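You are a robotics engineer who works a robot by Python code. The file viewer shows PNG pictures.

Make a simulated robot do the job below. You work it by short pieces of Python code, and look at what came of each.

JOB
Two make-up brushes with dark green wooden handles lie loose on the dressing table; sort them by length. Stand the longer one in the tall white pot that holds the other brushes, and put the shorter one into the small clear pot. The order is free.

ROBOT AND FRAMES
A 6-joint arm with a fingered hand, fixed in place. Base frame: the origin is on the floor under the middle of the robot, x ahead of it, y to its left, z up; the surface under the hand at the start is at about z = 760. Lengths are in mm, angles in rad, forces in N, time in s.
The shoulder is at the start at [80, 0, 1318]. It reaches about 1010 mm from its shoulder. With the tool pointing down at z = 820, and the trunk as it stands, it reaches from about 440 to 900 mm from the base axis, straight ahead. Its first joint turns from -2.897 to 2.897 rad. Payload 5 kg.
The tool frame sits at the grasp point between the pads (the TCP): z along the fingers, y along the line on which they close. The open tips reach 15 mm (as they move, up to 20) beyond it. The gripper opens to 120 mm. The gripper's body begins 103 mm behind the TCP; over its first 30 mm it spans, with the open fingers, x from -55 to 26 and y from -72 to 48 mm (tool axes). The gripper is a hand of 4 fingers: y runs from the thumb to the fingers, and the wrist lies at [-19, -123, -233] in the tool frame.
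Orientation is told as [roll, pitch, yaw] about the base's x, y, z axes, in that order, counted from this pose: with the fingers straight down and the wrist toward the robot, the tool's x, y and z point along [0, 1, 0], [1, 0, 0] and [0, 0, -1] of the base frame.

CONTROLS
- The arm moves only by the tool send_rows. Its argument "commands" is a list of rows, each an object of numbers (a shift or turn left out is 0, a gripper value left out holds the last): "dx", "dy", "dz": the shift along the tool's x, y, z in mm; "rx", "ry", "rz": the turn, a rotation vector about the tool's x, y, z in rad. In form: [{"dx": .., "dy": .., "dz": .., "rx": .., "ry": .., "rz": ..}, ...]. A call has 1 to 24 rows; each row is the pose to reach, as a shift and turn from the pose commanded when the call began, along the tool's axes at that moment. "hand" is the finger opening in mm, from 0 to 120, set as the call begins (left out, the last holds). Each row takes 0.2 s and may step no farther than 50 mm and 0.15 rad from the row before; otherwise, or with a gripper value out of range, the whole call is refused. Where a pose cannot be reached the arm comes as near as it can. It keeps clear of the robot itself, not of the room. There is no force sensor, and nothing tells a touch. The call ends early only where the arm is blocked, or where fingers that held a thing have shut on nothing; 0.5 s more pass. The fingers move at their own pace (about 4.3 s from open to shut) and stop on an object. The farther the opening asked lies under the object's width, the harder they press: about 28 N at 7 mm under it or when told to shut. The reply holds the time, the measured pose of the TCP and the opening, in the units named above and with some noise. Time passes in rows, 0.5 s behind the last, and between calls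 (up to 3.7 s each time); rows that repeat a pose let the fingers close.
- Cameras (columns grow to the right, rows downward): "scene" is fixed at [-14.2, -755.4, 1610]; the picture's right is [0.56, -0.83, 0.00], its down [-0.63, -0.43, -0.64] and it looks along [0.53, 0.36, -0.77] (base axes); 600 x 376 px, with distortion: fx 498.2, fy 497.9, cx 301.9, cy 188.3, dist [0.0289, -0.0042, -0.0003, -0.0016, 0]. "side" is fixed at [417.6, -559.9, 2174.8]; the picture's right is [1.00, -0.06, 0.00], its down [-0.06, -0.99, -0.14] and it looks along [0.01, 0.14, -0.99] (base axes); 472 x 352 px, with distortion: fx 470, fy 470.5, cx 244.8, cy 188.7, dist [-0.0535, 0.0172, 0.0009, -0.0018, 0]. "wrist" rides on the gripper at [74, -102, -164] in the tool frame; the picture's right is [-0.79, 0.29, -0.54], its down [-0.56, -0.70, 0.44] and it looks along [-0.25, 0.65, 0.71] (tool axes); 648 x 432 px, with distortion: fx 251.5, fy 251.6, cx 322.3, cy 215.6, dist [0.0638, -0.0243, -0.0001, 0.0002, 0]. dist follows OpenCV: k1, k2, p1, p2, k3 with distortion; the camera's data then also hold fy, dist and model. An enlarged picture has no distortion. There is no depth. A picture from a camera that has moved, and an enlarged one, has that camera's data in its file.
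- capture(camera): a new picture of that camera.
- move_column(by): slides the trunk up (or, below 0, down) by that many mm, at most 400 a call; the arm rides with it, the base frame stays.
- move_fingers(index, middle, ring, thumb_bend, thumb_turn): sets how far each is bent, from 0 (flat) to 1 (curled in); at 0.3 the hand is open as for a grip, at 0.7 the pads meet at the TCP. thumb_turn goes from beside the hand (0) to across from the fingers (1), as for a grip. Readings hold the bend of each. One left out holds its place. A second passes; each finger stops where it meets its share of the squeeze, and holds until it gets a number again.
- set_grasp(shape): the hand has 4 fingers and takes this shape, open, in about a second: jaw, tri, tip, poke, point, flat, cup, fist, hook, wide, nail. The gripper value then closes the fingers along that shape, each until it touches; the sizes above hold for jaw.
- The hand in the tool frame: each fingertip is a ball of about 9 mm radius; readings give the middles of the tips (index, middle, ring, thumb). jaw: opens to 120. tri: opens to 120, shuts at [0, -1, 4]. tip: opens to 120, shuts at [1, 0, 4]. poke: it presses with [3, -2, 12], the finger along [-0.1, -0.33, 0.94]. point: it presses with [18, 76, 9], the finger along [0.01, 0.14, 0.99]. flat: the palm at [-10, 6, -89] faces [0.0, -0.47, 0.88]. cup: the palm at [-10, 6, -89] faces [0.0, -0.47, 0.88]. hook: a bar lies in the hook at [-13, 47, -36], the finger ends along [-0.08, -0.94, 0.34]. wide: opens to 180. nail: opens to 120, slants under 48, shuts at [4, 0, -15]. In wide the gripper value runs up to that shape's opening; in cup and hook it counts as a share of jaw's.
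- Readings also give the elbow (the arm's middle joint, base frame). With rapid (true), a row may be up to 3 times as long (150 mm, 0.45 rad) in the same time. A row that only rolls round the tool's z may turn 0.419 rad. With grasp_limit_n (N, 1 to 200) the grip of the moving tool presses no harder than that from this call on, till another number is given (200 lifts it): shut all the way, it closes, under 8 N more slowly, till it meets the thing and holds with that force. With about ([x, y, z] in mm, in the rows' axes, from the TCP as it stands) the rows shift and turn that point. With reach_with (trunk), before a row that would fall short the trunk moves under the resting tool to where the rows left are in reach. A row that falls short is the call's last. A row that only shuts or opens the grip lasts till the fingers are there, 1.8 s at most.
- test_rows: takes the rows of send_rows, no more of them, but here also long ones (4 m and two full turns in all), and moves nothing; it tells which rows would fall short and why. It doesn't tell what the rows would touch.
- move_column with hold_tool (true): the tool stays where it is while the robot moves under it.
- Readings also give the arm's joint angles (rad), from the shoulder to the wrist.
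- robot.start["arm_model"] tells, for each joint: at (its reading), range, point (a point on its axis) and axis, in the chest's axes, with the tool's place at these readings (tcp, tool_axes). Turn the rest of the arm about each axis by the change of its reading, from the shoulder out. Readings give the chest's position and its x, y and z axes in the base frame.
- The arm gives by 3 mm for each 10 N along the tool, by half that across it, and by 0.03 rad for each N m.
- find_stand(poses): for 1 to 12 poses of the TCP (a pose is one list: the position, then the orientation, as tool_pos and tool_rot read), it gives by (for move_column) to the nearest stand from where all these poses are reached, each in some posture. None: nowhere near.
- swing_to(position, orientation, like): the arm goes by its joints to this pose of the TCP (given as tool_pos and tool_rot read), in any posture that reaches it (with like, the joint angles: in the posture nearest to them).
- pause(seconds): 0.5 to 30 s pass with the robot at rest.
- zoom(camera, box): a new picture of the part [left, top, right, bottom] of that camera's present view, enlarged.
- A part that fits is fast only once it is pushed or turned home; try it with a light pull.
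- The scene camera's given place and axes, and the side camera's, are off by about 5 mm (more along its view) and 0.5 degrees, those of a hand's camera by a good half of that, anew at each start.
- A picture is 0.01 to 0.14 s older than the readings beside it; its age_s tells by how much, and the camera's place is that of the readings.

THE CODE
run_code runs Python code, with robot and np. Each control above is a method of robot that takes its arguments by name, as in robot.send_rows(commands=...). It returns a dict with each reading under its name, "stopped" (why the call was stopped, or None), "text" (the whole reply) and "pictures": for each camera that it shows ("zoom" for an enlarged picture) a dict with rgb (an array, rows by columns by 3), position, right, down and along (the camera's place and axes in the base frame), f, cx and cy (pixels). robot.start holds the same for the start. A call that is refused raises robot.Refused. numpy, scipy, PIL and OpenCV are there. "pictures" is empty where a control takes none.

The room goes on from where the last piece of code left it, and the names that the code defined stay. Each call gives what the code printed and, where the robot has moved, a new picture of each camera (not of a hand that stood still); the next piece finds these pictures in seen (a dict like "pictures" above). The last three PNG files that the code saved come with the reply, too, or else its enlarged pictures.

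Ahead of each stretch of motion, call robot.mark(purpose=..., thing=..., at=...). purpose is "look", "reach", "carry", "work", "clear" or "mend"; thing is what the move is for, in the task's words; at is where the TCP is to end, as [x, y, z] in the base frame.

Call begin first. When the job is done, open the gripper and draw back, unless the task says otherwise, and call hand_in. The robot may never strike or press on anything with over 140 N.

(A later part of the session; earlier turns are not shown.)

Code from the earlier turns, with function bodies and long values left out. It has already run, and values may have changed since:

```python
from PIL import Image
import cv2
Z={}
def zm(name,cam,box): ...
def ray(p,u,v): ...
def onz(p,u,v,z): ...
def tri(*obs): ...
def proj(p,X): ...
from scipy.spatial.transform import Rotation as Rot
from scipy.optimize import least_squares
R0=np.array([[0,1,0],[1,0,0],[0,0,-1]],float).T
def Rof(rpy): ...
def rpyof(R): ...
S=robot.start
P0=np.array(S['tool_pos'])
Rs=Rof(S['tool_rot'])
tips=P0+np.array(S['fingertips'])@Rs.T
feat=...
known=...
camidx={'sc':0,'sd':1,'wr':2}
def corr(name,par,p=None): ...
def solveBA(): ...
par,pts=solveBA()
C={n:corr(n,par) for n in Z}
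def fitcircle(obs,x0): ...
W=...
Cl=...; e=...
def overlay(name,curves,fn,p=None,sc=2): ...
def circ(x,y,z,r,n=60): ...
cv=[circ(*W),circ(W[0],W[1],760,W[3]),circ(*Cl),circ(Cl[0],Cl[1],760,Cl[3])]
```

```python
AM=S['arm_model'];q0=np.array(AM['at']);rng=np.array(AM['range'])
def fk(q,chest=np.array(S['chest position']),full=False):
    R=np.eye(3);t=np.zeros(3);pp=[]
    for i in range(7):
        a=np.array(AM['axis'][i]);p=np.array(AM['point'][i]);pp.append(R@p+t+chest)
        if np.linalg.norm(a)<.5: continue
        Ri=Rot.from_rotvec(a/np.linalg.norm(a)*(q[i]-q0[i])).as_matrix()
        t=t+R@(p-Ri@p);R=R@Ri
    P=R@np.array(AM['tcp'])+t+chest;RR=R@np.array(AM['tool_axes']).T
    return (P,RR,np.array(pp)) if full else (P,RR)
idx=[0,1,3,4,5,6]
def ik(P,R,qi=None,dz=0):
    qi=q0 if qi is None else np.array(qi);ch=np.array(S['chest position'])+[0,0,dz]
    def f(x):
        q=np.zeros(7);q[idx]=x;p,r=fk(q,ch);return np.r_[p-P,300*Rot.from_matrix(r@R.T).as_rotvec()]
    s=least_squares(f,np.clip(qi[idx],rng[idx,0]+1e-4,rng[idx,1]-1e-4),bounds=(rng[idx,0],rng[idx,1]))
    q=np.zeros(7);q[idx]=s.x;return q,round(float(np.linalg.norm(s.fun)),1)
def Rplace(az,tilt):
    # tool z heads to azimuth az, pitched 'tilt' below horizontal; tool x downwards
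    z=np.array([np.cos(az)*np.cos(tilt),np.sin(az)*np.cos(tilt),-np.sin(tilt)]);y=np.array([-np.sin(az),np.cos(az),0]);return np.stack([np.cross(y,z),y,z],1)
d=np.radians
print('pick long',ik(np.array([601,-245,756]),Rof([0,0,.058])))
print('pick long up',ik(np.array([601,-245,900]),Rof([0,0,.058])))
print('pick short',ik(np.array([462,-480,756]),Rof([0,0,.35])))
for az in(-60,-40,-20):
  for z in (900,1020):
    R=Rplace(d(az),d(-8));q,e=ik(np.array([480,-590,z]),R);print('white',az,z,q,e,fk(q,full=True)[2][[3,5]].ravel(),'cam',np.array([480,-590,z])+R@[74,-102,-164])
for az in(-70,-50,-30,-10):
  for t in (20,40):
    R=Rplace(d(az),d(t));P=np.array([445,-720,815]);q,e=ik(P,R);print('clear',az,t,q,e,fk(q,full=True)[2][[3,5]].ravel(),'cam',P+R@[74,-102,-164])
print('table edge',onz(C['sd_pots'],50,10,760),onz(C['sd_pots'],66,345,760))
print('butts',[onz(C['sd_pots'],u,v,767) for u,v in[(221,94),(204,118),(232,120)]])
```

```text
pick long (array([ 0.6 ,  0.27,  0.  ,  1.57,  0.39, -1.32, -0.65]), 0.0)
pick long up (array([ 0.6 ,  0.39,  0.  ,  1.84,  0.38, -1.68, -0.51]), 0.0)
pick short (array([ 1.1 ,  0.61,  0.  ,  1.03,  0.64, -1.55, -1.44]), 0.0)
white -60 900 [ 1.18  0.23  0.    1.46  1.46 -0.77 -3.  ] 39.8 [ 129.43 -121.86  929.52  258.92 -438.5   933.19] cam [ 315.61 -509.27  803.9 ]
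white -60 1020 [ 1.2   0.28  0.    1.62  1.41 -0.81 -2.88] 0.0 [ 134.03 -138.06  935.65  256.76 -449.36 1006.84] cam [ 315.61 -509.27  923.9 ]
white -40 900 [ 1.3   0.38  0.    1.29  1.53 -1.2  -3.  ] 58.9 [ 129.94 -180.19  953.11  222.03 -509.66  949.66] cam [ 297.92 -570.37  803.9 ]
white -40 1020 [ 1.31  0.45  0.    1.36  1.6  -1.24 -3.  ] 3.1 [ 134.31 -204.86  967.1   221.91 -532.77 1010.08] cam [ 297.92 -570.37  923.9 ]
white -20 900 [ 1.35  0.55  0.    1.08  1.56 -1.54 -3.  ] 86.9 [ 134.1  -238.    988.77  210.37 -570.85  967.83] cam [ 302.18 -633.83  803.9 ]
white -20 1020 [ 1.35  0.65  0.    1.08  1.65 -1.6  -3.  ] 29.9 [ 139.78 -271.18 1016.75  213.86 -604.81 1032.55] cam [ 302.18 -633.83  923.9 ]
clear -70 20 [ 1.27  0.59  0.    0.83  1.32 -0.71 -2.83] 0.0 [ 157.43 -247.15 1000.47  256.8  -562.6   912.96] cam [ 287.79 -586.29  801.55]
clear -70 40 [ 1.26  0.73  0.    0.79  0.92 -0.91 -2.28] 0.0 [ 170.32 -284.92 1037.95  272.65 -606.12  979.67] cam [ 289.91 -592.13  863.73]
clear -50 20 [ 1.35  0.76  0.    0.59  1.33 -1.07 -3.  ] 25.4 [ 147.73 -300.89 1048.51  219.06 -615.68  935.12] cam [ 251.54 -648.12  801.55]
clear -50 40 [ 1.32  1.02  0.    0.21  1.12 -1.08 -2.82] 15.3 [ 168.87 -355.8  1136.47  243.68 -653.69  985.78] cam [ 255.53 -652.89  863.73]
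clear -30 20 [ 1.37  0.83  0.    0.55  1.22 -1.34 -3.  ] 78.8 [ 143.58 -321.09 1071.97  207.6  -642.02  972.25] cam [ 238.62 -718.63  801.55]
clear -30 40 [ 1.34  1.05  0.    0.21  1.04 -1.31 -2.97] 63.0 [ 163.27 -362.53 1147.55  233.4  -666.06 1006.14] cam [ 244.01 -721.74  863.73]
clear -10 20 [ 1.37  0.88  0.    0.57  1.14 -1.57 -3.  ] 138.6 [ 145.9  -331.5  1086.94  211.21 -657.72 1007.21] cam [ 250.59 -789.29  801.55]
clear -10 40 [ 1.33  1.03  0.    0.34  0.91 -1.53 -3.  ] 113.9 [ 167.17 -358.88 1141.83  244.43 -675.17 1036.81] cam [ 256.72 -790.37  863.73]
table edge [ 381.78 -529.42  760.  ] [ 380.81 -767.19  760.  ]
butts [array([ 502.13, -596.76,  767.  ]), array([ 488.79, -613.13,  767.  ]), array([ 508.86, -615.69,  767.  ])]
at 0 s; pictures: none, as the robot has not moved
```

```python
for dz in (-100,-150,-200,-250,-300):
    print('dz',dz)
    print(' start',ik(P0,Rs,dz=dz))
    for nm,P,R in [('pickL',[601,-245,756],Rof([0,0,.058])),('pickL up',[601,-245,850],Rof([0,0,.058])),('pickS',[462,-480,756],Rof([0,0,.35])),('pickS up',[462,-480,830],Rof([0,0,.35]))]:
        print(' ',nm,ik(np.array(P),R,dz=dz))
    for az in(-70,-60,-50,-40):
      for t in(-8,0):
        R=Rplace(d(az),d(t));q,e=ik(np.array([485,-595,900]),R,qi=[1.2,.3,0,1.5,1.4,-.8,-2.8],dz=dz);print('  white',az,t,q,e,fk(q,np.array(S['chest position'])+[0,0,dz],full=True)[2][[3,5]].ravel())
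    for az in(-70,-55,-40):
        R=Rplace(d(az),d(40));P=np.array([445,-735,810]);q,e=ik(P,R,dz=dz);print('  clear',az,q,e)
```

```text
dz -100
 start (array([ 0.85,  1.05,  0.  ,  1.54,  0.56, -2.01, -0.45]), 26.2)
  pickL (array([ 0.6 ,  0.34,  0.  ,  1.77,  0.38, -1.58, -0.55]), 0.0)
  pickL up (array([ 0.6 ,  0.46,  0.  ,  1.9 ,  0.39, -1.8 , -0.46]), 0.0)
  pickS (array([ 1.1 ,  0.64,  0.  ,  1.28,  0.66, -1.77, -1.27]), 0.0)
  pickS up (array([ 1.1 ,  0.7 ,  0.  ,  1.39,  0.69, -1.91, -1.16]), 0.0)
  white -70 -8 [ 1.11  0.23  0.    1.62  1.31 -0.55 -2.86] 0.0 [ 138.14 -116.44  829.08  289.57 -417.73  886.84]
  white -70 0 [ 1.11  0.25  0.    1.7   1.01 -0.64 -2.48] 0.0 [ 141.28 -122.73  831.52  289.72 -418.14  919.46]
  white -60 -8 [ 1.19  0.28  0.    1.55  1.47 -0.79 -2.97] 0.0 [ 135.83 -140.24  836.71  261.76 -454.36  886.84]
  white -60 0 [ 1.19  0.3   0.    1.62  1.24 -0.85 -2.67] 0.0 [ 138.18 -146.06  839.27  261.98 -454.74  919.46]
  white -50 -8 [ 1.26  0.36  0.    1.45  1.55 -1.02 -3.  ] 4.4 [ 135.33 -170.88  849.42  240.61 -493.65  891.64]
  white -50 0 [ 1.26  0.38  0.    1.5   1.39 -1.06 -2.78] 0.0 [ 137.11 -176.61  852.42  241.01 -495.6   919.46]
  white -40 -8 [ 1.3   0.45  0.    1.33  1.59 -1.23 -3.  ] 13.9 [ 135.94 -204.6   867.21  226.35 -532.79  901.26]
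  white -40 0 [ 1.3   0.48  0.    1.35  1.49 -1.26 -2.88] 0.0 [ 137.88 -212.67  872.39  227.46 -539.48  919.45]
  clear -70 [ 1.27  0.76  0.    0.99  0.8  -1.07 -2.07] 0.0
  clear -55 [ 1.32  0.93  0.    0.66  0.98 -1.22 -2.42] 0.0
  clear -40 [ 1.35  1.16  0.    0.21  1.06 -1.3  -2.79] 21.6
dz -150
 start (array([ 0.86,  1.15,  0.  ,  1.46,  0.59, -2.01, -0.43]), 40.6)
  pickL (array([ 0.6 ,  0.4 ,  0.  ,  1.85,  0.38, -1.7 , -0.5 ]), 0.0)
  pickL up (array([ 0.6 ,  0.55,  0.  ,  1.93,  0.4 , -1.91, -0.41]), 0.0)
  pickS (array([ 1.1 ,  0.67,  0.  ,  1.36,  0.67, -1.87, -1.19]), 0.0)
  pickS up (array([ 1.1 ,  0.75,  0.  ,  1.44,  0.71, -1.99, -1.08]), 0.0)
  white -70 -8 [ 1.11  0.26  0.    1.73  1.11 -0.6  -2.62] 0.0 [ 143.18 -126.47  783.04  289.57 -417.73  886.85]
  white -70 0 [ 1.11  0.29  0.    1.79  0.88 -0.72 -2.3 ] 0.0 [ 148.05 -136.21  787.25  289.72 -418.14  919.47]
  white -60 -8 [ 1.19  0.31  0.    1.66  1.34 -0.81 -2.78] 0.0 [ 139.57 -149.57  790.87  261.76 -454.36  886.84]
  white -60 0 [ 1.19  0.34  0.    1.72  1.14 -0.9  -2.5 ] 0.0 [ 143.31 -158.85  795.33  261.98 -454.74  919.46]
  white -50 -8 [ 1.26  0.39  0.    1.54  1.48 -1.03 -2.87] 0.0 [ 138.03 -179.61  804.04  240.73 -495.27  886.84]
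  white -50 0 [ 1.26  0.41  0.    1.6   1.32 -1.09 -2.64] 0.0 [ 140.77 -187.83  808.69  241.01 -495.6   919.46]
  white -40 -8 [ 1.3   0.48  0.    1.39  1.59 -1.24 -2.95] 0.0 [ 138.37 -214.86  823.84  227.12 -539.2   886.84]
  white -40 0 [ 1.3   0.5   0.    1.45  1.45 -1.27 -2.74] 0.0 [ 140.28 -221.44  828.4   227.46 -539.48  919.46]
  clear -70 [ 1.27  0.79  0.    1.1   0.76 -1.16 -1.97] 0.0
  clear -55 [ 1.32  0.93  0.    0.81  0.94 -1.3  -2.29] 0.0
  clear -40 [ 1.35  1.22  0.    0.21  1.04 -1.36 -2.73] 10.5
dz -200
 start (array([ 0.86,  1.27,  0.  ,  1.35,  0.61, -2.01, -0.42]), 51.1)
  pickL (array([ 0.6 ,  0.47,  0.  ,  1.9 ,  0.39, -1.82, -0.45]), 0.0)
  pickL up (array([ 0.6 ,  0.63,  0.  ,  1.96,  0.42, -2.01, -0.36]), 3.3)
  pickS (array([ 1.1 ,  0.73,  0.  ,  1.42,  0.7 , -1.95, -1.12]), 0.0)
  pickS up (array([ 1.1 ,  0.81,  0.  ,  1.45,  0.75, -2.01, -1.02]), 17.8)
  white -70 -8 [ 1.11  0.3   0.    1.82  0.95 -0.67 -2.43] 0.0 [ 150.85 -141.73  739.8   289.57 -417.73  886.85]
  white -70 0 [ 1.11  0.34  0.    1.87  0.77 -0.81 -2.16] 0.0 [ 157.28 -154.57  746.18  289.73 -418.14  919.47]
  white -60 -8 [ 1.19  0.35  0.    1.75  1.22 -0.85 -2.61] 0.0 [ 145.41 -164.14  748.01  261.76 -454.36  886.85]
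  white -60 0 [ 1.19  0.39  0.    1.8   1.05 -0.96 -2.36] 0.0 [ 150.37 -176.47  754.7   261.98 -454.74  919.47]
  white -50 -8 [ 1.26  0.42  0.    1.64  1.41 -1.05 -2.72] 0.0 [ 142.24 -192.56  761.48  240.73 -495.26  886.84]
  white -50 0 [ 1.26  0.46  0.    1.68  1.26 -1.12 -2.5 ] 0.0 [ 145.94 -203.71  768.45  241.01 -495.6   919.46]
  white -40 -8 [ 1.3   0.51  0.    1.48  1.54 -1.24 -2.81] 0.0 [ 141.25 -225.35  781.17  227.12 -539.2   886.84]
  white -40 0 [ 1.3   0.54  0.    1.53  1.41 -1.29 -2.61] 0.0 [ 143.94 -234.78  788.22  227.46 -539.48  919.46]
  clear -70 [ 1.27  0.83  0.    1.17  0.73 -1.25 -1.89] 0.0
  clear -55 [ 1.32  0.95  0.    0.91  0.92 -1.38 -2.19] 0.0
  clear -40 [ 1.35  1.29  0.    0.21  1.04 -1.41 -2.67] 2.0
dz -250
 start (array([ 0.86,  1.42,  0.  ,  1.18,  0.61, -2.01, -0.42]), 56.7)
  pickL (array([ 0.6 ,  0.56,  0.  ,  1.94,  0.4 , -1.93, -0.4 ]), 0.0)
  pickL up (array([ 0.61,  0.69,  0.  ,  1.96,  0.46, -2.01, -0.33]), 28.8)
  pickS (array([ 1.1 ,  0.79,  0.  ,  1.45,  0.73, -2.01, -1.05]), 7.0)
  pickS up (array([ 1.11,  0.88,  0.  ,  1.44,  0.79, -2.01, -0.97]), 38.7)
  white -70 -8 [ 1.11  0.36  0.    1.9   0.83 -0.75 -2.27] 0.0 [ 160.87 -161.67  700.01  289.57 -417.72  886.85]
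  white -70 0 [ 1.11  0.41  0.    1.93  0.7  -0.91 -2.05] 0.0 [ 168.6  -177.11  709.06  289.73 -418.14  919.47]
  white -60 -8 [ 1.19  0.41  0.    1.82  1.12 -0.9  -2.45] 0.0 [ 153.08 -183.29  708.66  261.76 -454.36  886.85]
  white -60 0 [ 1.19  0.46  0.    1.86  0.98 -1.02 -2.23] 0.0 [ 159.06 -198.13  717.97  261.98 -454.74  919.47]
  white -50 -8 [ 1.26  0.48  0.    1.71  1.34 -1.07 -2.58] 0.0 [ 147.89 -209.91  722.54  240.73 -495.26  886.85]
  white -50 0 [ 1.26  0.52  0.    1.75  1.2  -1.16 -2.37] 0.0 [ 152.36 -223.42  732.11  241.01 -495.6   919.47]
  white -40 -8 [ 1.3   0.56  0.    1.56  1.5  -1.24 -2.68] 0.0 [ 145.28 -240.08  742.36  227.12 -539.2   886.84]
  white -40 0 [ 1.3   0.6   0.    1.6   1.38 -1.31 -2.49] 0.0 [ 148.59 -251.74  752.04  227.46 -539.48  919.46]
  clear -70 [ 1.27  0.88  0.    1.22  0.71 -1.33 -1.82] 0.0
  clear -55 [ 1.32  1.    0.    0.97  0.9  -1.44 -2.11] 0.0
  clear -40 [ 1.35  1.24  0.    0.44  1.02 -1.51 -2.5 ] 0.0
dz -300
 start (array([ 0.85,  1.62,  0.  ,  0.91,  0.57, -2.01, -0.46]), 54.6)
  pickL (array([ 0.6 ,  0.64,  0.  ,  1.96,  0.42, -2.01, -0.36]), 6.5)
  pickL up (array([ 0.62,  0.77,  0.  ,  1.94,  0.5 , -2.01, -0.29]), 52.1)
  pickS (array([ 1.11,  0.85,  0.  ,  1.45,  0.77, -2.01, -1.  ]), 29.0)
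  pickS up (array([ 1.12,  0.95,  0.  ,  1.42,  0.83, -2.01, -0.92]), 57.0)
  white -70 -8 [ 1.11  0.44  0.    1.95  0.74 -0.84 -2.14] 0.0 [ 172.83 -185.48  664.44  289.57 -417.72  886.85]
  white -70 0 [ 1.11  0.49  0.    1.98  0.64 -1.01 -1.95] 0.0 [ 181.52 -202.82  676.63  289.73 -418.13  919.47]
  white -60 -8 [ 1.19  0.48  0.    1.88  1.04 -0.96 -2.31] 0.0 [ 162.26 -206.18  673.44  261.76 -454.35  886.85]
  white -60 0 [ 1.19  0.53  0.    1.9   0.92 -1.1  -2.11] 0.0 [ 168.97 -222.84  685.77  261.98 -454.73  919.47]
  white -50 -8 [ 1.26  0.54  0.    1.76  1.28 -1.1  -2.45] 0.0 [ 154.67 -230.76  687.66  240.73 -495.26  886.85]
  white -50 0 [ 1.26  0.59  0.    1.79  1.16 -1.21 -2.26] 0.0 [ 159.71 -245.97  700.11  241.01 -495.59  919.47]
  white -40 -8 [ 1.3   0.62  0.    1.62  1.46 -1.25 -2.56] 0.0 [ 150.21 -258.11  707.62  227.12 -539.19  886.85]
  white -40 0 [ 1.3   0.66  0.    1.64  1.35 -1.34 -2.38] 0.0 [ 153.96 -271.34  720.1   227.46 -539.47  919.46]
  clear -70 [ 1.27  0.94  0.    1.25  0.69 -1.4  -1.75] 0.0
  clear -55 [ 1.32  1.05  0.    1.01  0.9  -1.5  -2.04] 0.0
  clear -40 [ 1.35  1.27  0.    0.53  1.02 -1.57 -2.4 ] 0.0
at 0 s; pictures: none, as the robot has not moved
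```

```python
from scipy.spatial.transform import Slerp
from scipy.interpolate import CubicSpline, PchipInterpolator
cmdP=P0.copy();cmdR=Rof([0,0,0]);last=S
def show(r):
    print({k:r[k] for k in ['stopped','time','tool_pos','tool_rot','finger_gap','bend','fingertips','joint angles','chest position'] if k in r})
def torows(poses):
    rows=[]
    for P,R in poses:
        dp=cmdR.T@(P-cmdP);rv=Rot.from_matrix(cmdR.T@R).as_rotvec()
        rows.append(dict(zip(['dx','dy','dz','rx','ry','rz'],map(float,np.r_[dp,rv]))))
    return rows
def path(way,vmax=35,wmax=.11,n=None):
    Ps=np.array([cmdP]+[np.array(w[0],float) for w in way]);Rl=[cmdR]+[w[1] for w in way]
    rv=np.array([Rot.from_matrix(cmdR.T@R).as_rotvec() for R in Rl])
    seg=[max(np.linalg.norm(Ps[i+1]-Ps[i])/vmax,Rot.from_matrix(Rl[i].T@Rl[i+1]).magnitude()/wmax,1e-3) for i in range(len(way))]
    s=np.r_[0,np.cumsum(seg)];f=PchipInterpolator(s,np.c_[Ps,rv])
    n=n or int(np.ceil(s[-1]))+2
    w=np.ones(n)
    if n>=4:w[0]=w[-1]=.35;w[1]=w[-2]=.75
    u=np.cumsum(w)/w.sum()*s[-1]
    return [(x[:3],cmdR@Rot.from_rotvec(x[3:]).as_matrix()) for x in f(u)]
def go(poses,**kw):
    global cmdP,cmdR,last
    r=robot.send_rows(commands=torows(poses),**kw);last=r
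    cmdP,cmdR=np.array(poses[-1][0]),np.array(poses[-1][1])
    show(r);print('cmd',cmdP,rpyof(cmdR).round(3).tolist())
    if r['stopped']:print(r['text'])
    return r
RL=Rof([0,0,.058])
robot.mark(purpose='reach',thing='longer make-up brush',at=[601,-245,757])
r=robot.set_grasp(shape='nail');show(r)
go(path([([601,-245,975],RL)]),hand=30)
r=robot.move_column(by=-140);show(r);last=r;cmdP=cmdP+[0,0,-140]
```

```text
{'stopped': None, 'time': 0.9, 'tool_pos': [586.0, -408.3, 1096.4], 'tool_rot': [0.002, 0.0, -0.001], 'finger_gap': 116.1, 'bend': [0.32, 0.9, 0.94, 0.3, 0.97], 'fingertips': [[0.0, 63.8, 5.0], [-12.3, -4.1, -49.9], [-32.2, -9.5, -63.0], [-0.1, -70.5, 1.9]], 'joint angles': [0.84, 0.869, 0.0, 1.614, 0.506, -1.967, -0.517], 'chest position': [-0.5, 0.1, 1316.5]}
{'stopped': None, 'time': 3.0, 'tool_pos': [602.4, -243.6, 975.6], 'tool_rot': [-0.006, 0.001, 0.056], 'finger_gap': 32.9, 'bend': [0.71, 0.93, 0.95, 0.48, 1.0], 'fingertips': [[2.6, 23.6, -14.7], [-12.1, -4.5, -54.5], [-33.4, -8.3, -65.2], [3.3, -28.2, -15.9]], 'joint angles': [0.592, 0.497, 0.0, 1.923, 0.386, -1.857, -0.433], 'chest position': [-0.4, 0.2, 1316.5]}
cmd [ 601. -245.  975.] [0.0, 0.0, 0.058]
{'stopped': None, 'time': 5.3, 'tool_pos': [601.6, -242.8, 834.6], 'tool_rot': [-0.004, 0.001, 0.057], 'finger_gap': 28.9, 'bend': [0.71, 0.93, 0.95, 0.48, 1.0], 'fingertips': [[3.9, 24.0, -14.2], [-11.7, -3.4, -55.4], [-33.4, -8.3, -65.2], [2.5, -24.9, -15.7]], 'joint angles': [0.593, 0.499, 0.0, 1.922, 0.387, -1.857, -0.433], 'chest position': [-0.1, 0.2, 1178.2]}
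at 5 s; pictures: scene, wrist, side
```

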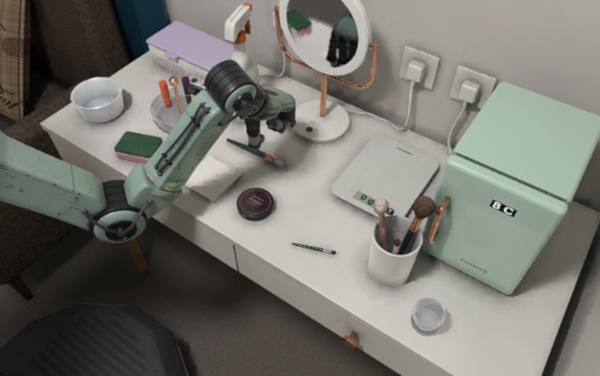

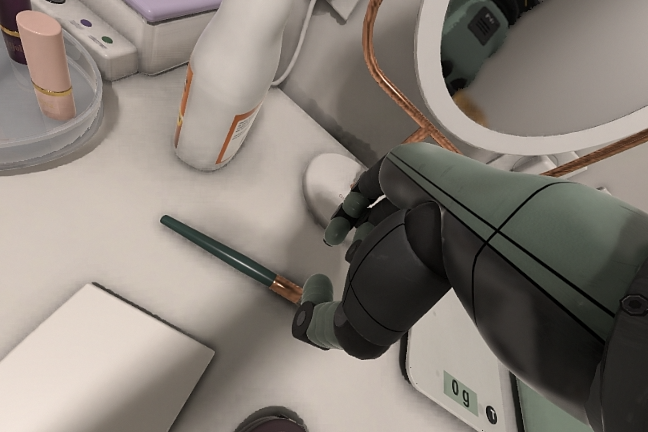

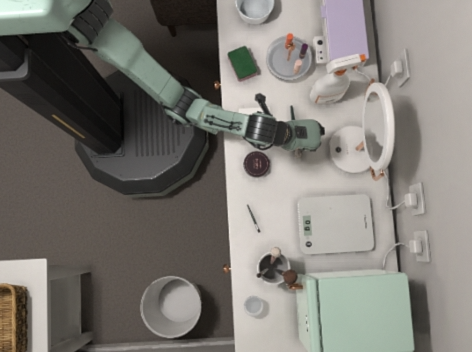

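```python
zm('wr_2a','wrist',[145,190,365,360]);zm('sc_2h','scene',[215,95,305,175]);zm('wr_2b','wrist',[60,260,260,400])
def tipsW(r): return np.array(r['tool_pos'])+np.array(r['fingertips'])@Rof(r['tool_rot']).T
t2=tipsW(last);print(t2)
print(proj(corr('wr_2a',par),t2),proj(corr('sc_2h',par),t2))
print(proj(corr('wr_2a',par),[pts[k] for k in('lb','lf0','lf1')]))
print(proj(corr('wr_2b',par),[pts[k] for k in('pad1','pad4')]))
```

```text
wr_2a (436, 648, 3) {'position': array([ 495.2, -176.2,  998.8]), 'right': array([ 0.33, -0.77,  0.54]), 'down': array([-0.67, -0.6 , -0.44]), 'along': array([ 0.67, -0.22, -0.71]), 'f': 656.3, 'cx': 494.1, 'cy': 66.5, 'age_s': 0.018}
sc_2h (377, 600, 3) {'position': array([ -14.2, -755.4, 1610. ]), 'right': array([ 0.56, -0.83,  0.  ]), 'down': array([-0.63, -0.43, -0.64]), 'along': array([ 0.53,  0.36, -0.77]), 'f': 2345.6, 'cx': 496.8, 'cy': 439.0, 'age_s': 0.055}
wr_2b (436, 648, 3) {'position': array([ 495.2, -176.2,  998.8]), 'right': array([ 0.33, -0.77,  0.54]), 'down': array([-0.67, -0.6 , -0.44]), 'along': array([ 0.67, -0.22, -0.71]), 'f': 803.4, 'cx': 823.9, 'cy': -136.5, 'age_s': 0.018}
[[ 625.35 -237.48  848.76]
 [ 598.91 -254.45  890.05]
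 [ 595.27 -276.35  899.94]
 [ 576.61 -241.66  850.31]]
[[523.46 114.72]
 [638.92 166.18]
 [730.25 215.46]
 [483.45 253.36]] [[358.36 147.83]
 [349.55 128.34]
 [383.15 135.44]
 [302.53 208.82]]
[[ 85.31  69.61]
 [364.56 230.88]
 [432.66 269.17]]
[[102.05  69.11]
 [491.47 285.61]]
at 5 s; pictures: wr_2a.png, sc_2h.png, wr_2b.png
```

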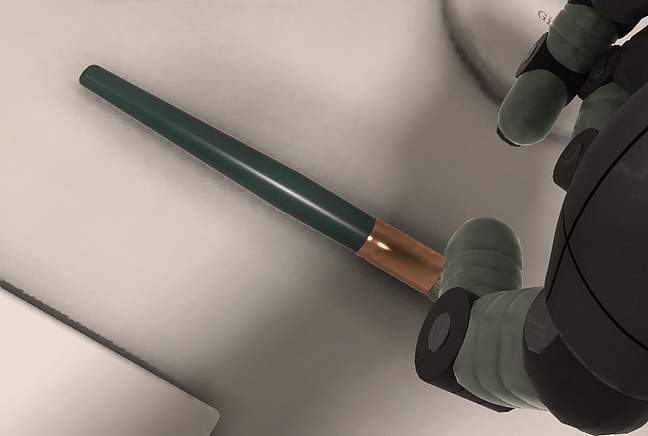

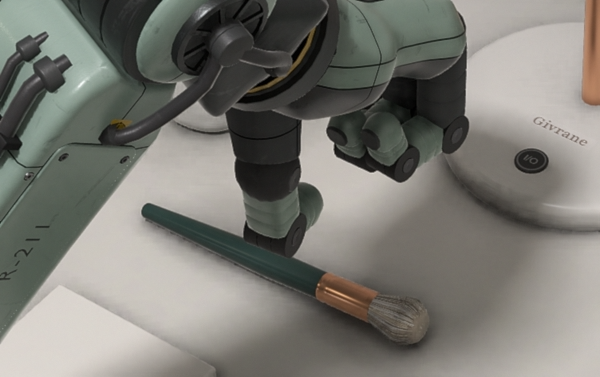

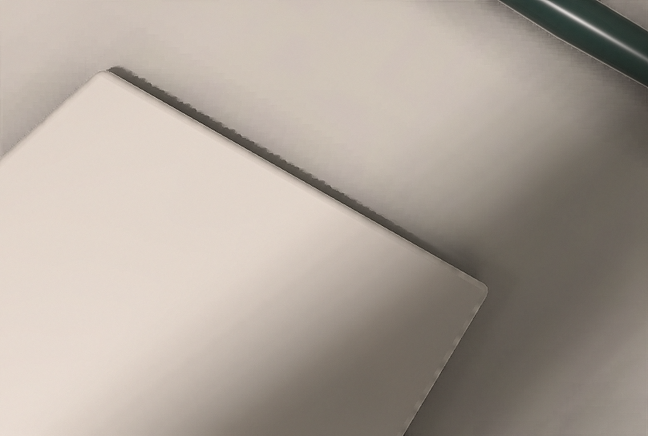

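```python
feat['lb'].append(('wr_2a',86,73));feat['lf0'].append(('wr_2a',366,235))
feat['pad1'].append(('wr_2b',103,70));feat['pad4'].append(('wr_2b',489,288))
known+= [('wr_2a',527,116,t2[0]),('wr_2a',484,253,t2[3]),('sc_2h',304,203,t2[3])]
par,pts=solveBA()
Pm=np.array(last['tool_pos']);Rm=Rof(last['tool_rot'])
def toolray(n,u,v,Pm,Rm):
    o,dd=ray(corr(n,par),u,v);return Rm.T@(o-Pm),Rm.T@dd
for hw in(10,12,14):
    o,dd=toolray('wr_2a',440,331,Pm,Rm);a=o+dd*(2+hw-o[0])/dd[0]
    o,dd=toolray('sc_2h',297,240,Pm,Rm);b=o+dd*(2-hw-o[0])/dd[0]
    o,dd=toolray('wr_2a',531,54,Pm,Rm);c=o+dd*(5+hw-o[0])/dd[0]
    print(a,b,c)
o,dd=toolray('wr_2a',505,140,Pm,Rm);print('nail',o+dd*(3.9-o[0])/dd[0])
c=corr('wr_2a',par);o,d1=ray(c,377,218);o,d2=ray(c,356,252);print('dia',np.linalg.norm(d1-d2)*np.linalg.norm(pts['lf0']-o))
o,d1=ray(c,94,65);o,d2=ray(c,81,83);print('dia butt',np.linalg.norm(d1-d2)*np.linalg.norm(pts['lb']-o))
```

```text
cost 12.354818757740505
[[-0.71 -4.38 -2.32  0.82 -0.03 -2.2 ]
 [ 2.07  3.01 -0.76 -2.1   2.72 -4.59]
 [-1.24  0.46 -0.02 -1.63  2.86 -1.9 ]]
btn [ 725.96 -269.22  777.33] [1.53 0.96 2.2 ]
spot [ 687.3  -446.71  778.19] [1.47 0.9  1.89]
hex [ 789.05 -494.04  779.1 ] [1.67 1.04 1.92]
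zero [ 615.62 -484.24  778.01] [1.41 0.91 1.83]
lcd1 [ 625.76 -464.32  777.78] [1.4  0.89 1.85]
T [ 613.55 -549.63  780.31] [1.6  1.07 2.14]
lb [ 593.5  -120.08  766.34] [1.4  1.05 2.38]
lf0 [ 599.67 -229.96  769.74] [1.24 0.78 1.73]
lf1 [ 601.81 -259.96  770.48] [1.34 0.93 2.17]
pad1 [ 528.27 -120.6   767.99] [1.29 1.08 2.43]
pad2 [ 430.22 -121.07  767.02] [1.39 1.37 2.65]
pad3 [ 429.98 -220.17  768.35] [1.35 1.18 2.46]
pad4 [ 528.79 -218.4   767.02] [1.2  0.84 1.83]
poppy [ 474.68 -298.55  778.  ] [1.28 1.01 2.08]
sb [ 439.81 -420.    762.53] [1.42 1.04 2.31]
sf0 [ 462.33 -480.98  762.88] [1.39 0.98 1.9 ]
sf1 [ 467.87 -496.59  763.56] [1.4  0.99 1.89]
st [ 471.36 -506.08  763.25] [1.51 1.07 2.29]
wh [ 505.25 -565.66  925.67] [1.5  1.01 2.03]
bh [ 538.3  -631.51  936.27] [1.61 1.11 2.05]
sh [ 456.58 -624.29  922.62] [1.58 1.13 2.2 ]
cr [ 440.49 -717.02  794.82] [1.8  1.43 2.56]
[ 12.   -52.69 -26.77] [ -8.   -45.   -16.54] [ 15.    33.29 -28.45]
[ 14.   -54.36 -31.28] [-10.   -47.54 -19.78] [ 17.    28.55 -33.13]
[ 16.   -56.03 -35.79] [-12.   -50.09 -23.01] [ 19.    23.8  -37.82]
nail [ 3.9  17.26 -6.5 ]
dia 14.187502315793283
dia butt 7.036230220421003
at 5 s; pictures: none, as the robot has not moved
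```

```python
go(path([([600.5,-245,757],RL)],vmax=22))
zm('wr_3','wrist',[270,215,400,330]);zm('sc_3','scene',[220,120,300,185])
t3=tipsW(last);print(t3)
```

```text
{'stopped': None, 'time': 6.9, 'tool_pos': [601.6, -243.8, 756.7], 'tool_rot': [-0.004, 0.001, 0.057], 'finger_gap': 28.9, 'bend': [0.71, 0.93, 0.95, 0.48, 1.0], 'fingertips': [[3.9, 24.0, -14.2], [-11.7, -3.4, -55.4], [-33.4, -8.3, -65.2], [2.5, -24.9, -15.7]], 'joint angles': [0.593, 0.384, 0.0, 1.838, 0.372, -1.672, -0.508], 'chest position': [0.2, 0.0, 1178.2]}
cmd [ 600.5 -245.   757. ] [0.0, 0.0, 0.058]
wr_3 (436, 648, 3) {'position': array([ 495.4, -176.4,  920.7]), 'right': array([ 0.33, -0.77,  0.54]), 'down': array([-0.67, -0.6 , -0.44]), 'along': array([ 0.67, -0.22, -0.71]), 'f': 965.4, 'cx': 275.8, 'cy': 2.3, 'age_s': 0.037}
sc_3 (377, 600, 3) {'position': array([ -14.2, -755.4, 1610. ]), 'right': array([ 0.56, -0.83,  0.  ]), 'down': array([-0.63, -0.43, -0.64]), 'along': array([ 0.53,  0.36, -0.77]), 'f': 2884.5, 'cx': 542.1, 'cy': 395.5, 'age_s': 0.107}
[[ 625.35 -238.48  770.86]
 [ 598.91 -255.45  812.15]
 [ 595.27 -277.35  822.04]
 [ 576.61 -242.66  772.41]]
at 7 s; pictures: scene, wrist, side, wr_3.png, sc_3.png
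```

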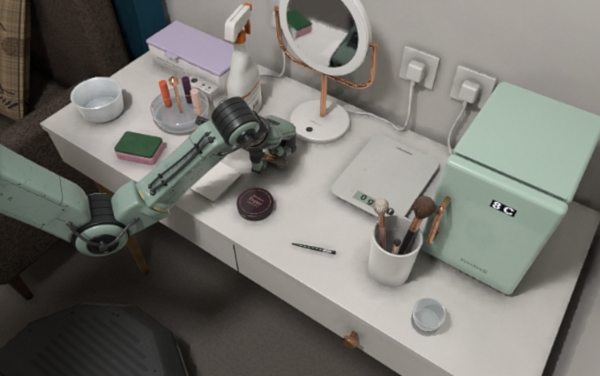

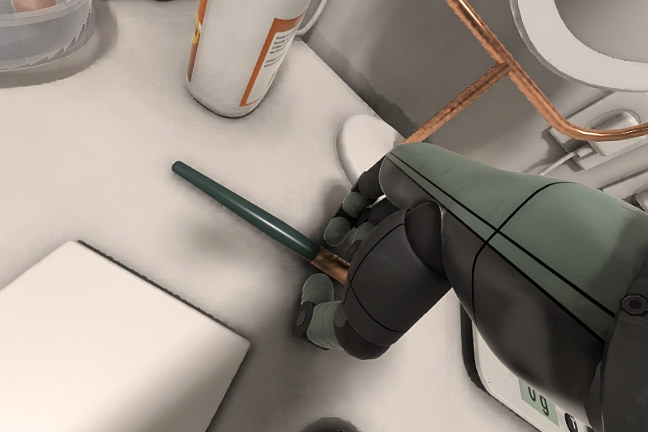

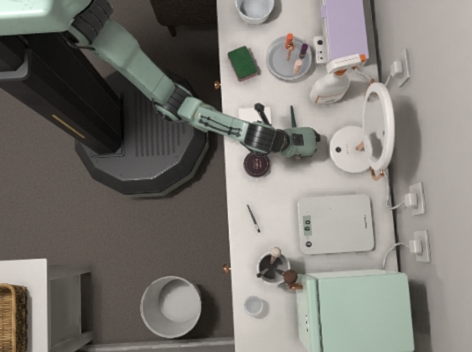

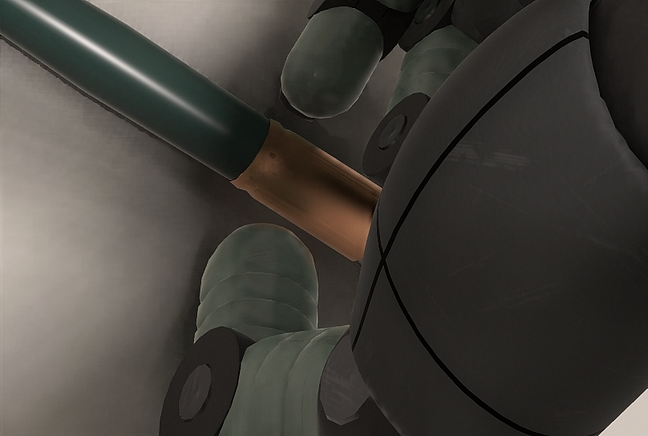

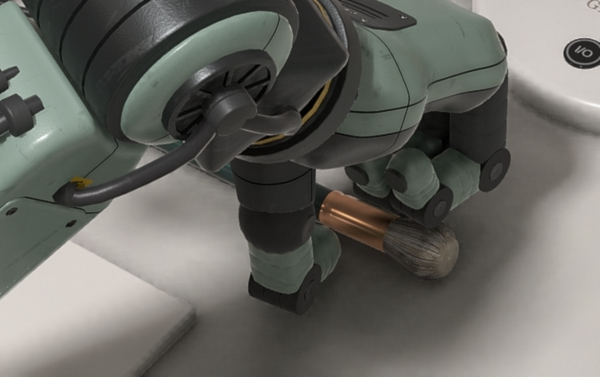

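```python
go([(np.array([600.2,-245,753.8]),RL)])
go([(cmdP,cmdR)],hand=0,grasp_limit_n=8)
zm('wr_4','wrist',[270,215,400,330]);zm('sc_4','scene',[220,120,300,185])
print(tipsW(last))
```

```text
{'stopped': None, 'time': 7.2, 'tool_pos': [601.4, -244.1, 753.2], 'tool_rot': [-0.004, 0.001, 0.057], 'finger_gap': 29.3, 'bend': [0.71, 0.93, 0.95, 0.48, 1.0], 'fingertips': [[3.7, 23.6, -15.2], [-11.7, -3.4, -55.4], [-33.4, -8.3, -65.2], [2.5, -24.9, -15.7]], 'joint angles': [0.593, 0.38, 0.0, 1.834, 0.372, -1.665, -0.51], 'chest position': [0.1, 0.1, 1178.2]}
cmd [ 600.2 -245.   753.8] [0.0, 0.0, 0.058]
{'stopped': None, 'time': 8.9, 'tool_pos': [601.6, -243.2, 753.3], 'tool_rot': [-0.004, 0.001, 0.056], 'finger_gap': 9.9, 'bend': [0.74, 0.96, 0.98, 0.48, 1.0], 'fingertips': [[5.1, 11.6, -14.8], [-11.2, -3.9, -61.8], [-32.8, -8.1, -71.3], [3.0, -17.0, -17.2]], 'joint angles': [0.593, 0.379, 0.0, 1.833, 0.372, -1.663, -0.511], 'chest position': [0.2, 0.1, 1178.1]}
cmd [ 600.2 -245.   753.8] [0.0, 0.0, 0.058]
wr_4 (436, 648, 3) {'position': array([ 494.5, -175.8,  917.3]), 'right': array([ 0.33, -0.77,  0.55]), 'down': array([-0.67, -0.6 , -0.44]), 'along': array([ 0.67, -0.22, -0.71]), 'f': 965.4, 'cx': 275.8, 'cy': 2.3, 'age_s': 0.015}
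sc_4 (377, 600, 3) {'position': array([ -14.2, -755.4, 1610. ]), 'right': array([ 0.56, -0.83,  0.  ]), 'down': array([-0.63, -0.43, -0.64]), 'along': array([ 0.53,  0.36, -0.77]), 'f': 2884.5, 'cx': 542.1, 'cy': 395.5, 'age_s': 0.085}
[[ 612.91 -237.4   768.07]
 [ 598.38 -254.35  815.15]
 [ 595.4  -276.11  824.74]
 [ 584.47 -241.09  770.5 ]]
at 9 s; pictures: scene, wrist, side, wr_4.png, sc_4.png
```

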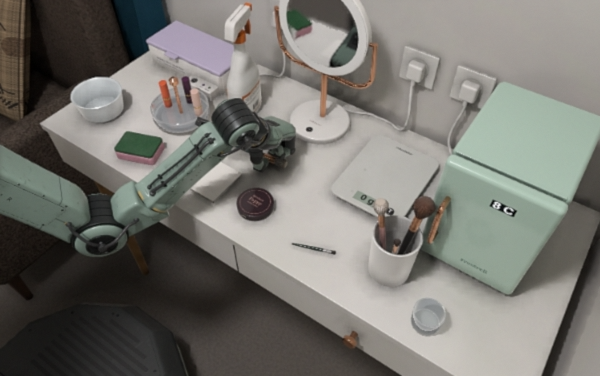

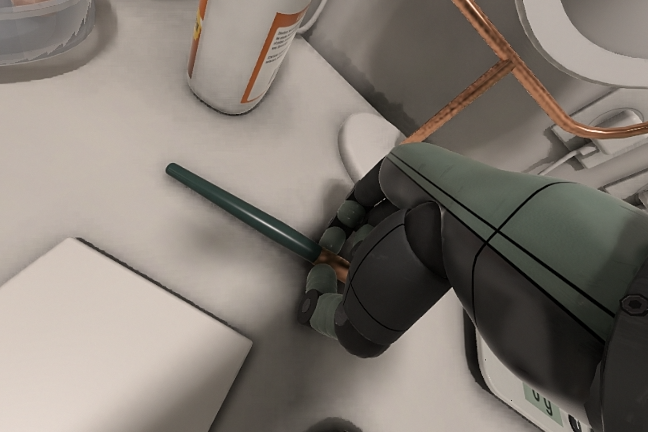

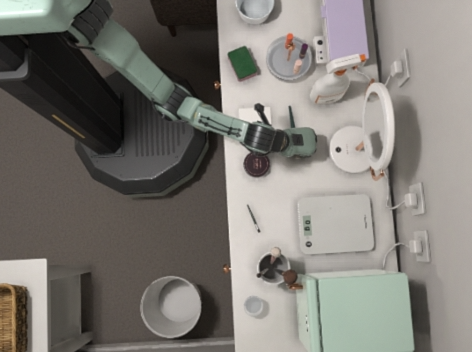

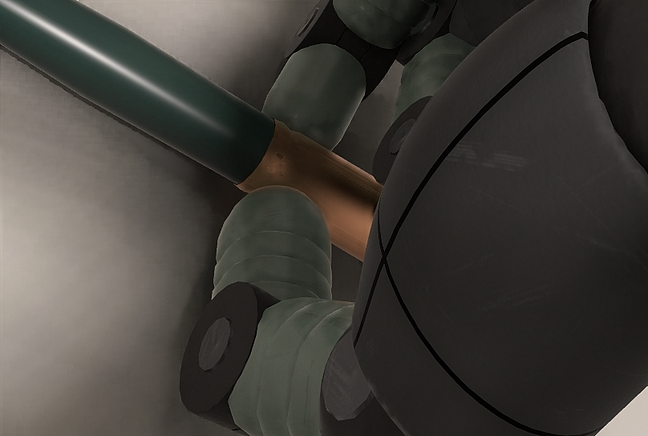

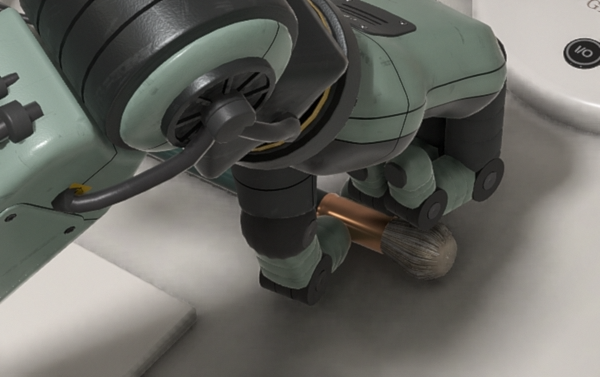

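```python
robot.mark(purpose='carry',thing='longer make-up brush',at=[486,-597,902])
go([(cmdP+[0,0,z],RL) for z in(6,14,24,40,60,75)])
zm('wr_5','wrist',[140,140,400,330]);zm('sc_5','scene',[215,95,305,175]);zm('sd_5','side',[260,90,340,160])
```

```text
{'stopped': None, 'time': 10.5, 'tool_pos': [599.4, -244.8, 829.9], 'tool_rot': [0.0, -0.001, 0.057], 'finger_gap': 9.5, 'bend': [0.74, 1.0, 1.0, 0.48, 1.0], 'fingertips': [[5.1, 11.6, -14.8], [-11.1, -2.2, -68.9], [-33.0, -4.9, -78.2], [3.0, -17.0, -17.2]], 'joint angles': [0.595, 0.487, 0.0, 1.92, 0.389, -1.847, -0.436], 'chest position': [0.1, 0.1, 1178.1]}
cmd [ 600.2 -245.   828.8] [0.0, 0.0, 0.058]
wr_5 (436, 648, 3) {'position': array([ 494.3, -177.3,  993.1]), 'right': array([ 0.33, -0.77,  0.54]), 'down': array([-0.67, -0.6 , -0.44]), 'along': array([ 0.67, -0.22, -0.72]), 'f': 584.3, 'cx': 440.7, 'cy': 174.2, 'age_s': 0.044}
sc_5 (377, 600, 3) {'position': array([ -14.2, -755.4, 1610. ]), 'right': array([ 0.56, -0.83,  0.  ]), 'down': array([-0.63, -0.43, -0.64]), 'along': array([ 0.53,  0.36, -0.77]), 'f': 2345.6, 'cx': 496.8, 'cy': 439.0, 'age_s': 0.08}
sd_5 (351, 472, 3) {'position': array([ 417.6, -559.9, 2174.8]), 'right': array([ 1.  , -0.06,  0.  ]), 'down': array([-0.06, -0.99, -0.14]), 'along': array([ 0.01,  0.14, -0.99]), 'f': 2339.3, 'cx': -40.3, 'cy': 493.4, 'age_s': 0.089}
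at 11 s; pictures: scene, wrist, side, wr_5.png, sc_5.png, sd_5.png
```

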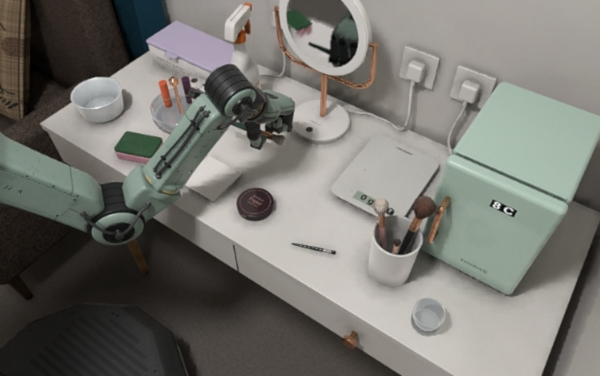

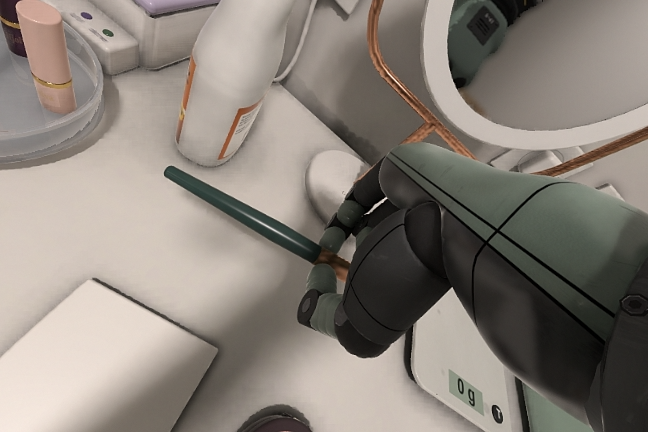

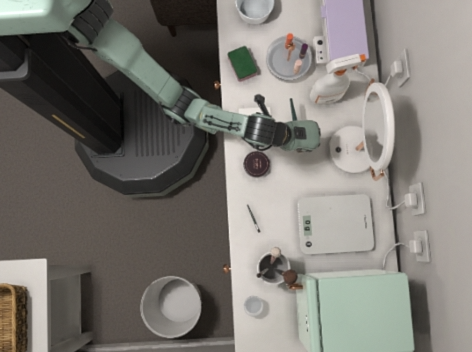

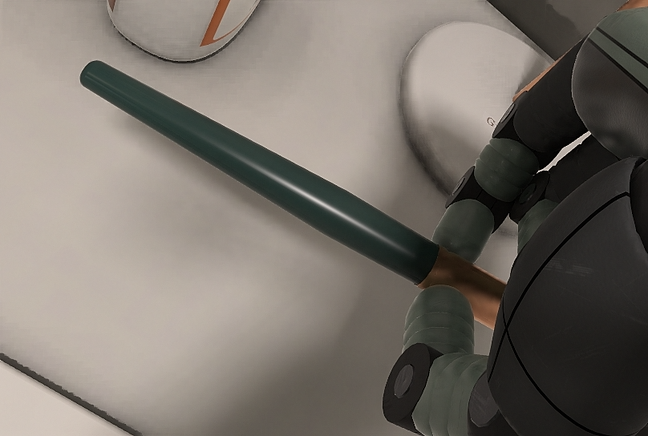

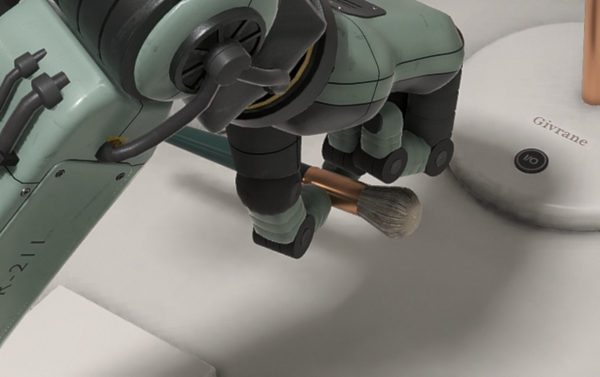

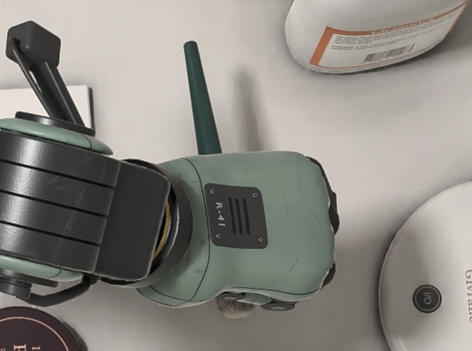

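```python
def T(*obs): return tri(*[(corr(n,par),u,v) for n,u,v in obs])
def intool(X,r=None):
    r=r or last;return Rof(r['tool_rot']).T@(X-np.array(r['tool_pos']))
b,e=T(('wr_5',87,71),('sd_5',189.5,42));bT=intool(b);print(b,e,bT)
f,e=T(('wr_5',427,265),('sc_5',305,177));fT=intool(f);print(f,e,fT,np.linalg.norm(b-f))
C={n:corr(n,par) for n in Z}
W,e=fitcircle([('sc_white',[(185,170),(378,185),(290,251),(270,95),(215,226),(350,231),(200,124)]),('sd_pots',[(162,117),(298,115),(230,185),(200,55),(182,165),(278,69)])],[500,-608,875,44]);print(W,e)
Cl,e=fitcircle([('sc_clear',[(173,155),(419,185),(280,58),(315,282),(210,238),(385,105),(205,85),(390,252)]),('sd_pots',[(107,272),(187,272),(147,230),(147,313)])],[440,-715,795,29]);print(Cl,e)
print('butts',[onz(C['sd_pots'],u,v,767) for u,v in[(221,94),(204,118),(232,120)]])
def align(R,aT,aW):
    a=R@aT/np.linalg.norm(aT);b=aW/np.linalg.norm(aW);c=np.cross(a,b);s=np.linalg.norm(c)
    return Rot.from_rotvec(c/s*np.arctan2(s,a@b)).as_matrix()@R
gdir=np.array([np.cos(d(140)),np.sin(d(140)),0]);lean=d(6)
upW=gdir*np.sin(lean)+np.array([0,0,np.cos(lean)])
RW=align(Rplace(d(-48),0),fT-bT,upW)
buttF=np.array([W[0],W[1],776])+gdir*17
PF=buttF-RW@bT;PA=PF+upW*0+np.array([0,0,125])
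print(PF,PA,RW)
ps=path([([575,-330,930],Slerp([0,1],Rot.from_matrix([RL,RW]))(.35).as_matrix()),([492,-520,1025],Slerp([0,1],Rot.from_matrix([RL,RW]))(.92).as_matrix()),(PA,RW)],vmax=38,wmax=.125)
print(len(ps));q=last['joint angles']
for P,R in ps+[(PF,RW)]:
    q,e=ik(P,R,q,dz=-138.4);print(P,'butt',P+R@bT,'cam',P+R@[74,-102,-164],q,e)
print(robot.test_rows(commands=torows(ps+[(PF,RW)]))['text'])
```

```text
[ 584.38 -121.12  841.64] [0.3, 0.3] [124.33  -7.94 -11.75]
[ 593.59 -229.61  848.77] [0.2, 0.2] [ 15.49  -4.91 -18.88] 109.1140545298516
[ 499.91 -609.55  877.51   45.  ] 0.6120297620275548
[ 440.5  -716.34  798.78   28.21] 0.28491980544987905
butts [array([ 501.6, -597.8,  767. ]), array([ 488.27, -614.2 ,  767.  ]), array([ 508.36, -616.74,  767.  ])]
[ 493.57 -601.97  900.91] [ 493.57 -601.97 1025.91] [[ 0.06  0.74  0.67]
 [-0.    0.67 -0.74]
 [-1.    0.04  0.04]]
17
[ 599.05 -250.24  837.1 ] butt [ 582.25 -126.42  844.01] cam [ 489.41 -177.6   996.72] [ 0.6   0.49  0.    1.94  0.38 -1.84 -0.47] 0.0
[ 596.2  -261.86  854.55] butt [ 576.11 -138.4   850.99] cam [ 479.09 -179.92 1004.04] [ 0.61  0.5   0.    1.98  0.36 -1.84 -0.53] 0.0
[ 591.64 -278.23  876.83] butt [ 567.78 -156.65  859.26] cam [ 464.81 -185.5  1011.33] [ 0.62  0.5   0.    2.04  0.34 -1.83 -0.62] 0.0
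[ 586.34 -295.58  897.56] butt [ 559.45 -177.48  866.11] cam [ 450.18 -194.07 1015.59] [ 0.64  0.5   0.    2.09  0.33 -1.81 -0.71] 0.0
[ 580.38 -313.94  916.27] butt [ 551.26 -200.86  871.27] cam [ 435.43 -205.76 1016.59] [ 0.67  0.5   0.    2.13  0.34 -1.78 -0.81] 0.0
[ 573.83 -333.28  932.56] butt [ 543.31 -226.71  874.51] cam [ 420.75 -220.66 1014.16] [ 0.71  0.49  0.    2.17  0.36 -1.73 -0.91] 0.0
[ 564.59 -353.29  948.39] butt [ 533.5  -255.03  877.4 ] cam [ 403.8  -238.47 1009.55] [ 0.75  0.47  0.    2.2   0.39 -1.67 -1.03] 0.0
[ 552.46 -373.94  964.42] butt [ 521.8  -285.91  880.94] cam [ 384.65 -259.59 1003.65] [ 0.81  0.44  0.    2.23  0.45 -1.61 -1.15] 0.0
[ 538.75 -395.47  979.94] butt [ 509.58 -319.19  885.13] cam [ 365.06 -284.46  996.78] [ 0.88  0.42  0.    2.25  0.53 -1.53 -1.29] 0.0
[ 524.76 -418.1   994.24] butt [ 498.08 -354.55  889.8 ] cam [ 346.6  -313.16  989.31] [ 0.95  0.4   0.    2.25  0.63 -1.45 -1.43] 0.0
[ 511.8  -442.03 1006.62] butt [ 488.38 -391.48  894.56] cam [ 330.68 -345.38  981.53] [ 1.03  0.39  0.    2.22  0.74 -1.37 -1.59] 0.0
[ 501.16 -467.51 1016.35] butt [ 481.48 -429.46  898.77] cam [ 318.48 -380.47  973.56] [ 1.1   0.39  0.    2.17  0.86 -1.3  -1.76] 0.0
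[ 494.14 -494.75 1022.73] butt [ 478.27 -467.96  901.53] cam [ 311.04 -417.63  965.25] [ 1.16  0.4   0.    2.09  0.98 -1.24 -1.93] 0.0
[ 492.   -524.03 1025.09] butt [ 479.59 -506.59  901.79] cam [ 309.21 -456.01  956.27] [ 1.2   0.43  0.    1.99  1.09 -1.2  -2.09] 0.0
[ 492.2  -558.91 1025.65] butt [ 482.77 -548.96  901.27] cam [ 310.08 -498.71  948.31] [ 1.23  0.48  0.    1.85  1.19 -1.17 -2.25] 0.0
[ 492.94 -588.09 1025.89] butt [ 485.44 -582.81  901.08] cam [ 311.42 -533.01  943.48] [ 1.25  0.53  0.    1.74  1.26 -1.15 -2.37] 0.0
[ 493.57 -601.97 1025.91] butt [ 486.89 -598.62  901.  ] cam [ 312.34 -549.07  941.45] [ 1.26  0.55  0.    1.68  1.29 -1.15 -2.42] 0.0
[ 493.57 -601.97  900.91] butt [ 486.89 -598.62  776.  ] cam [ 312.34 -549.07  816.45] [ 1.26  0.43  0.    1.49  1.44 -1.08 -2.76] 0.0
every row is in reach
fingertips at the last pose, as now bent (base frame): [[493.0, -582.0, 896.0], [446.0, -551.0, 909.0], [436.0, -546.0, 931.0], [470.0, -600.0, 897.0]]
at 11 s; pictures: scene, wrist, side
```

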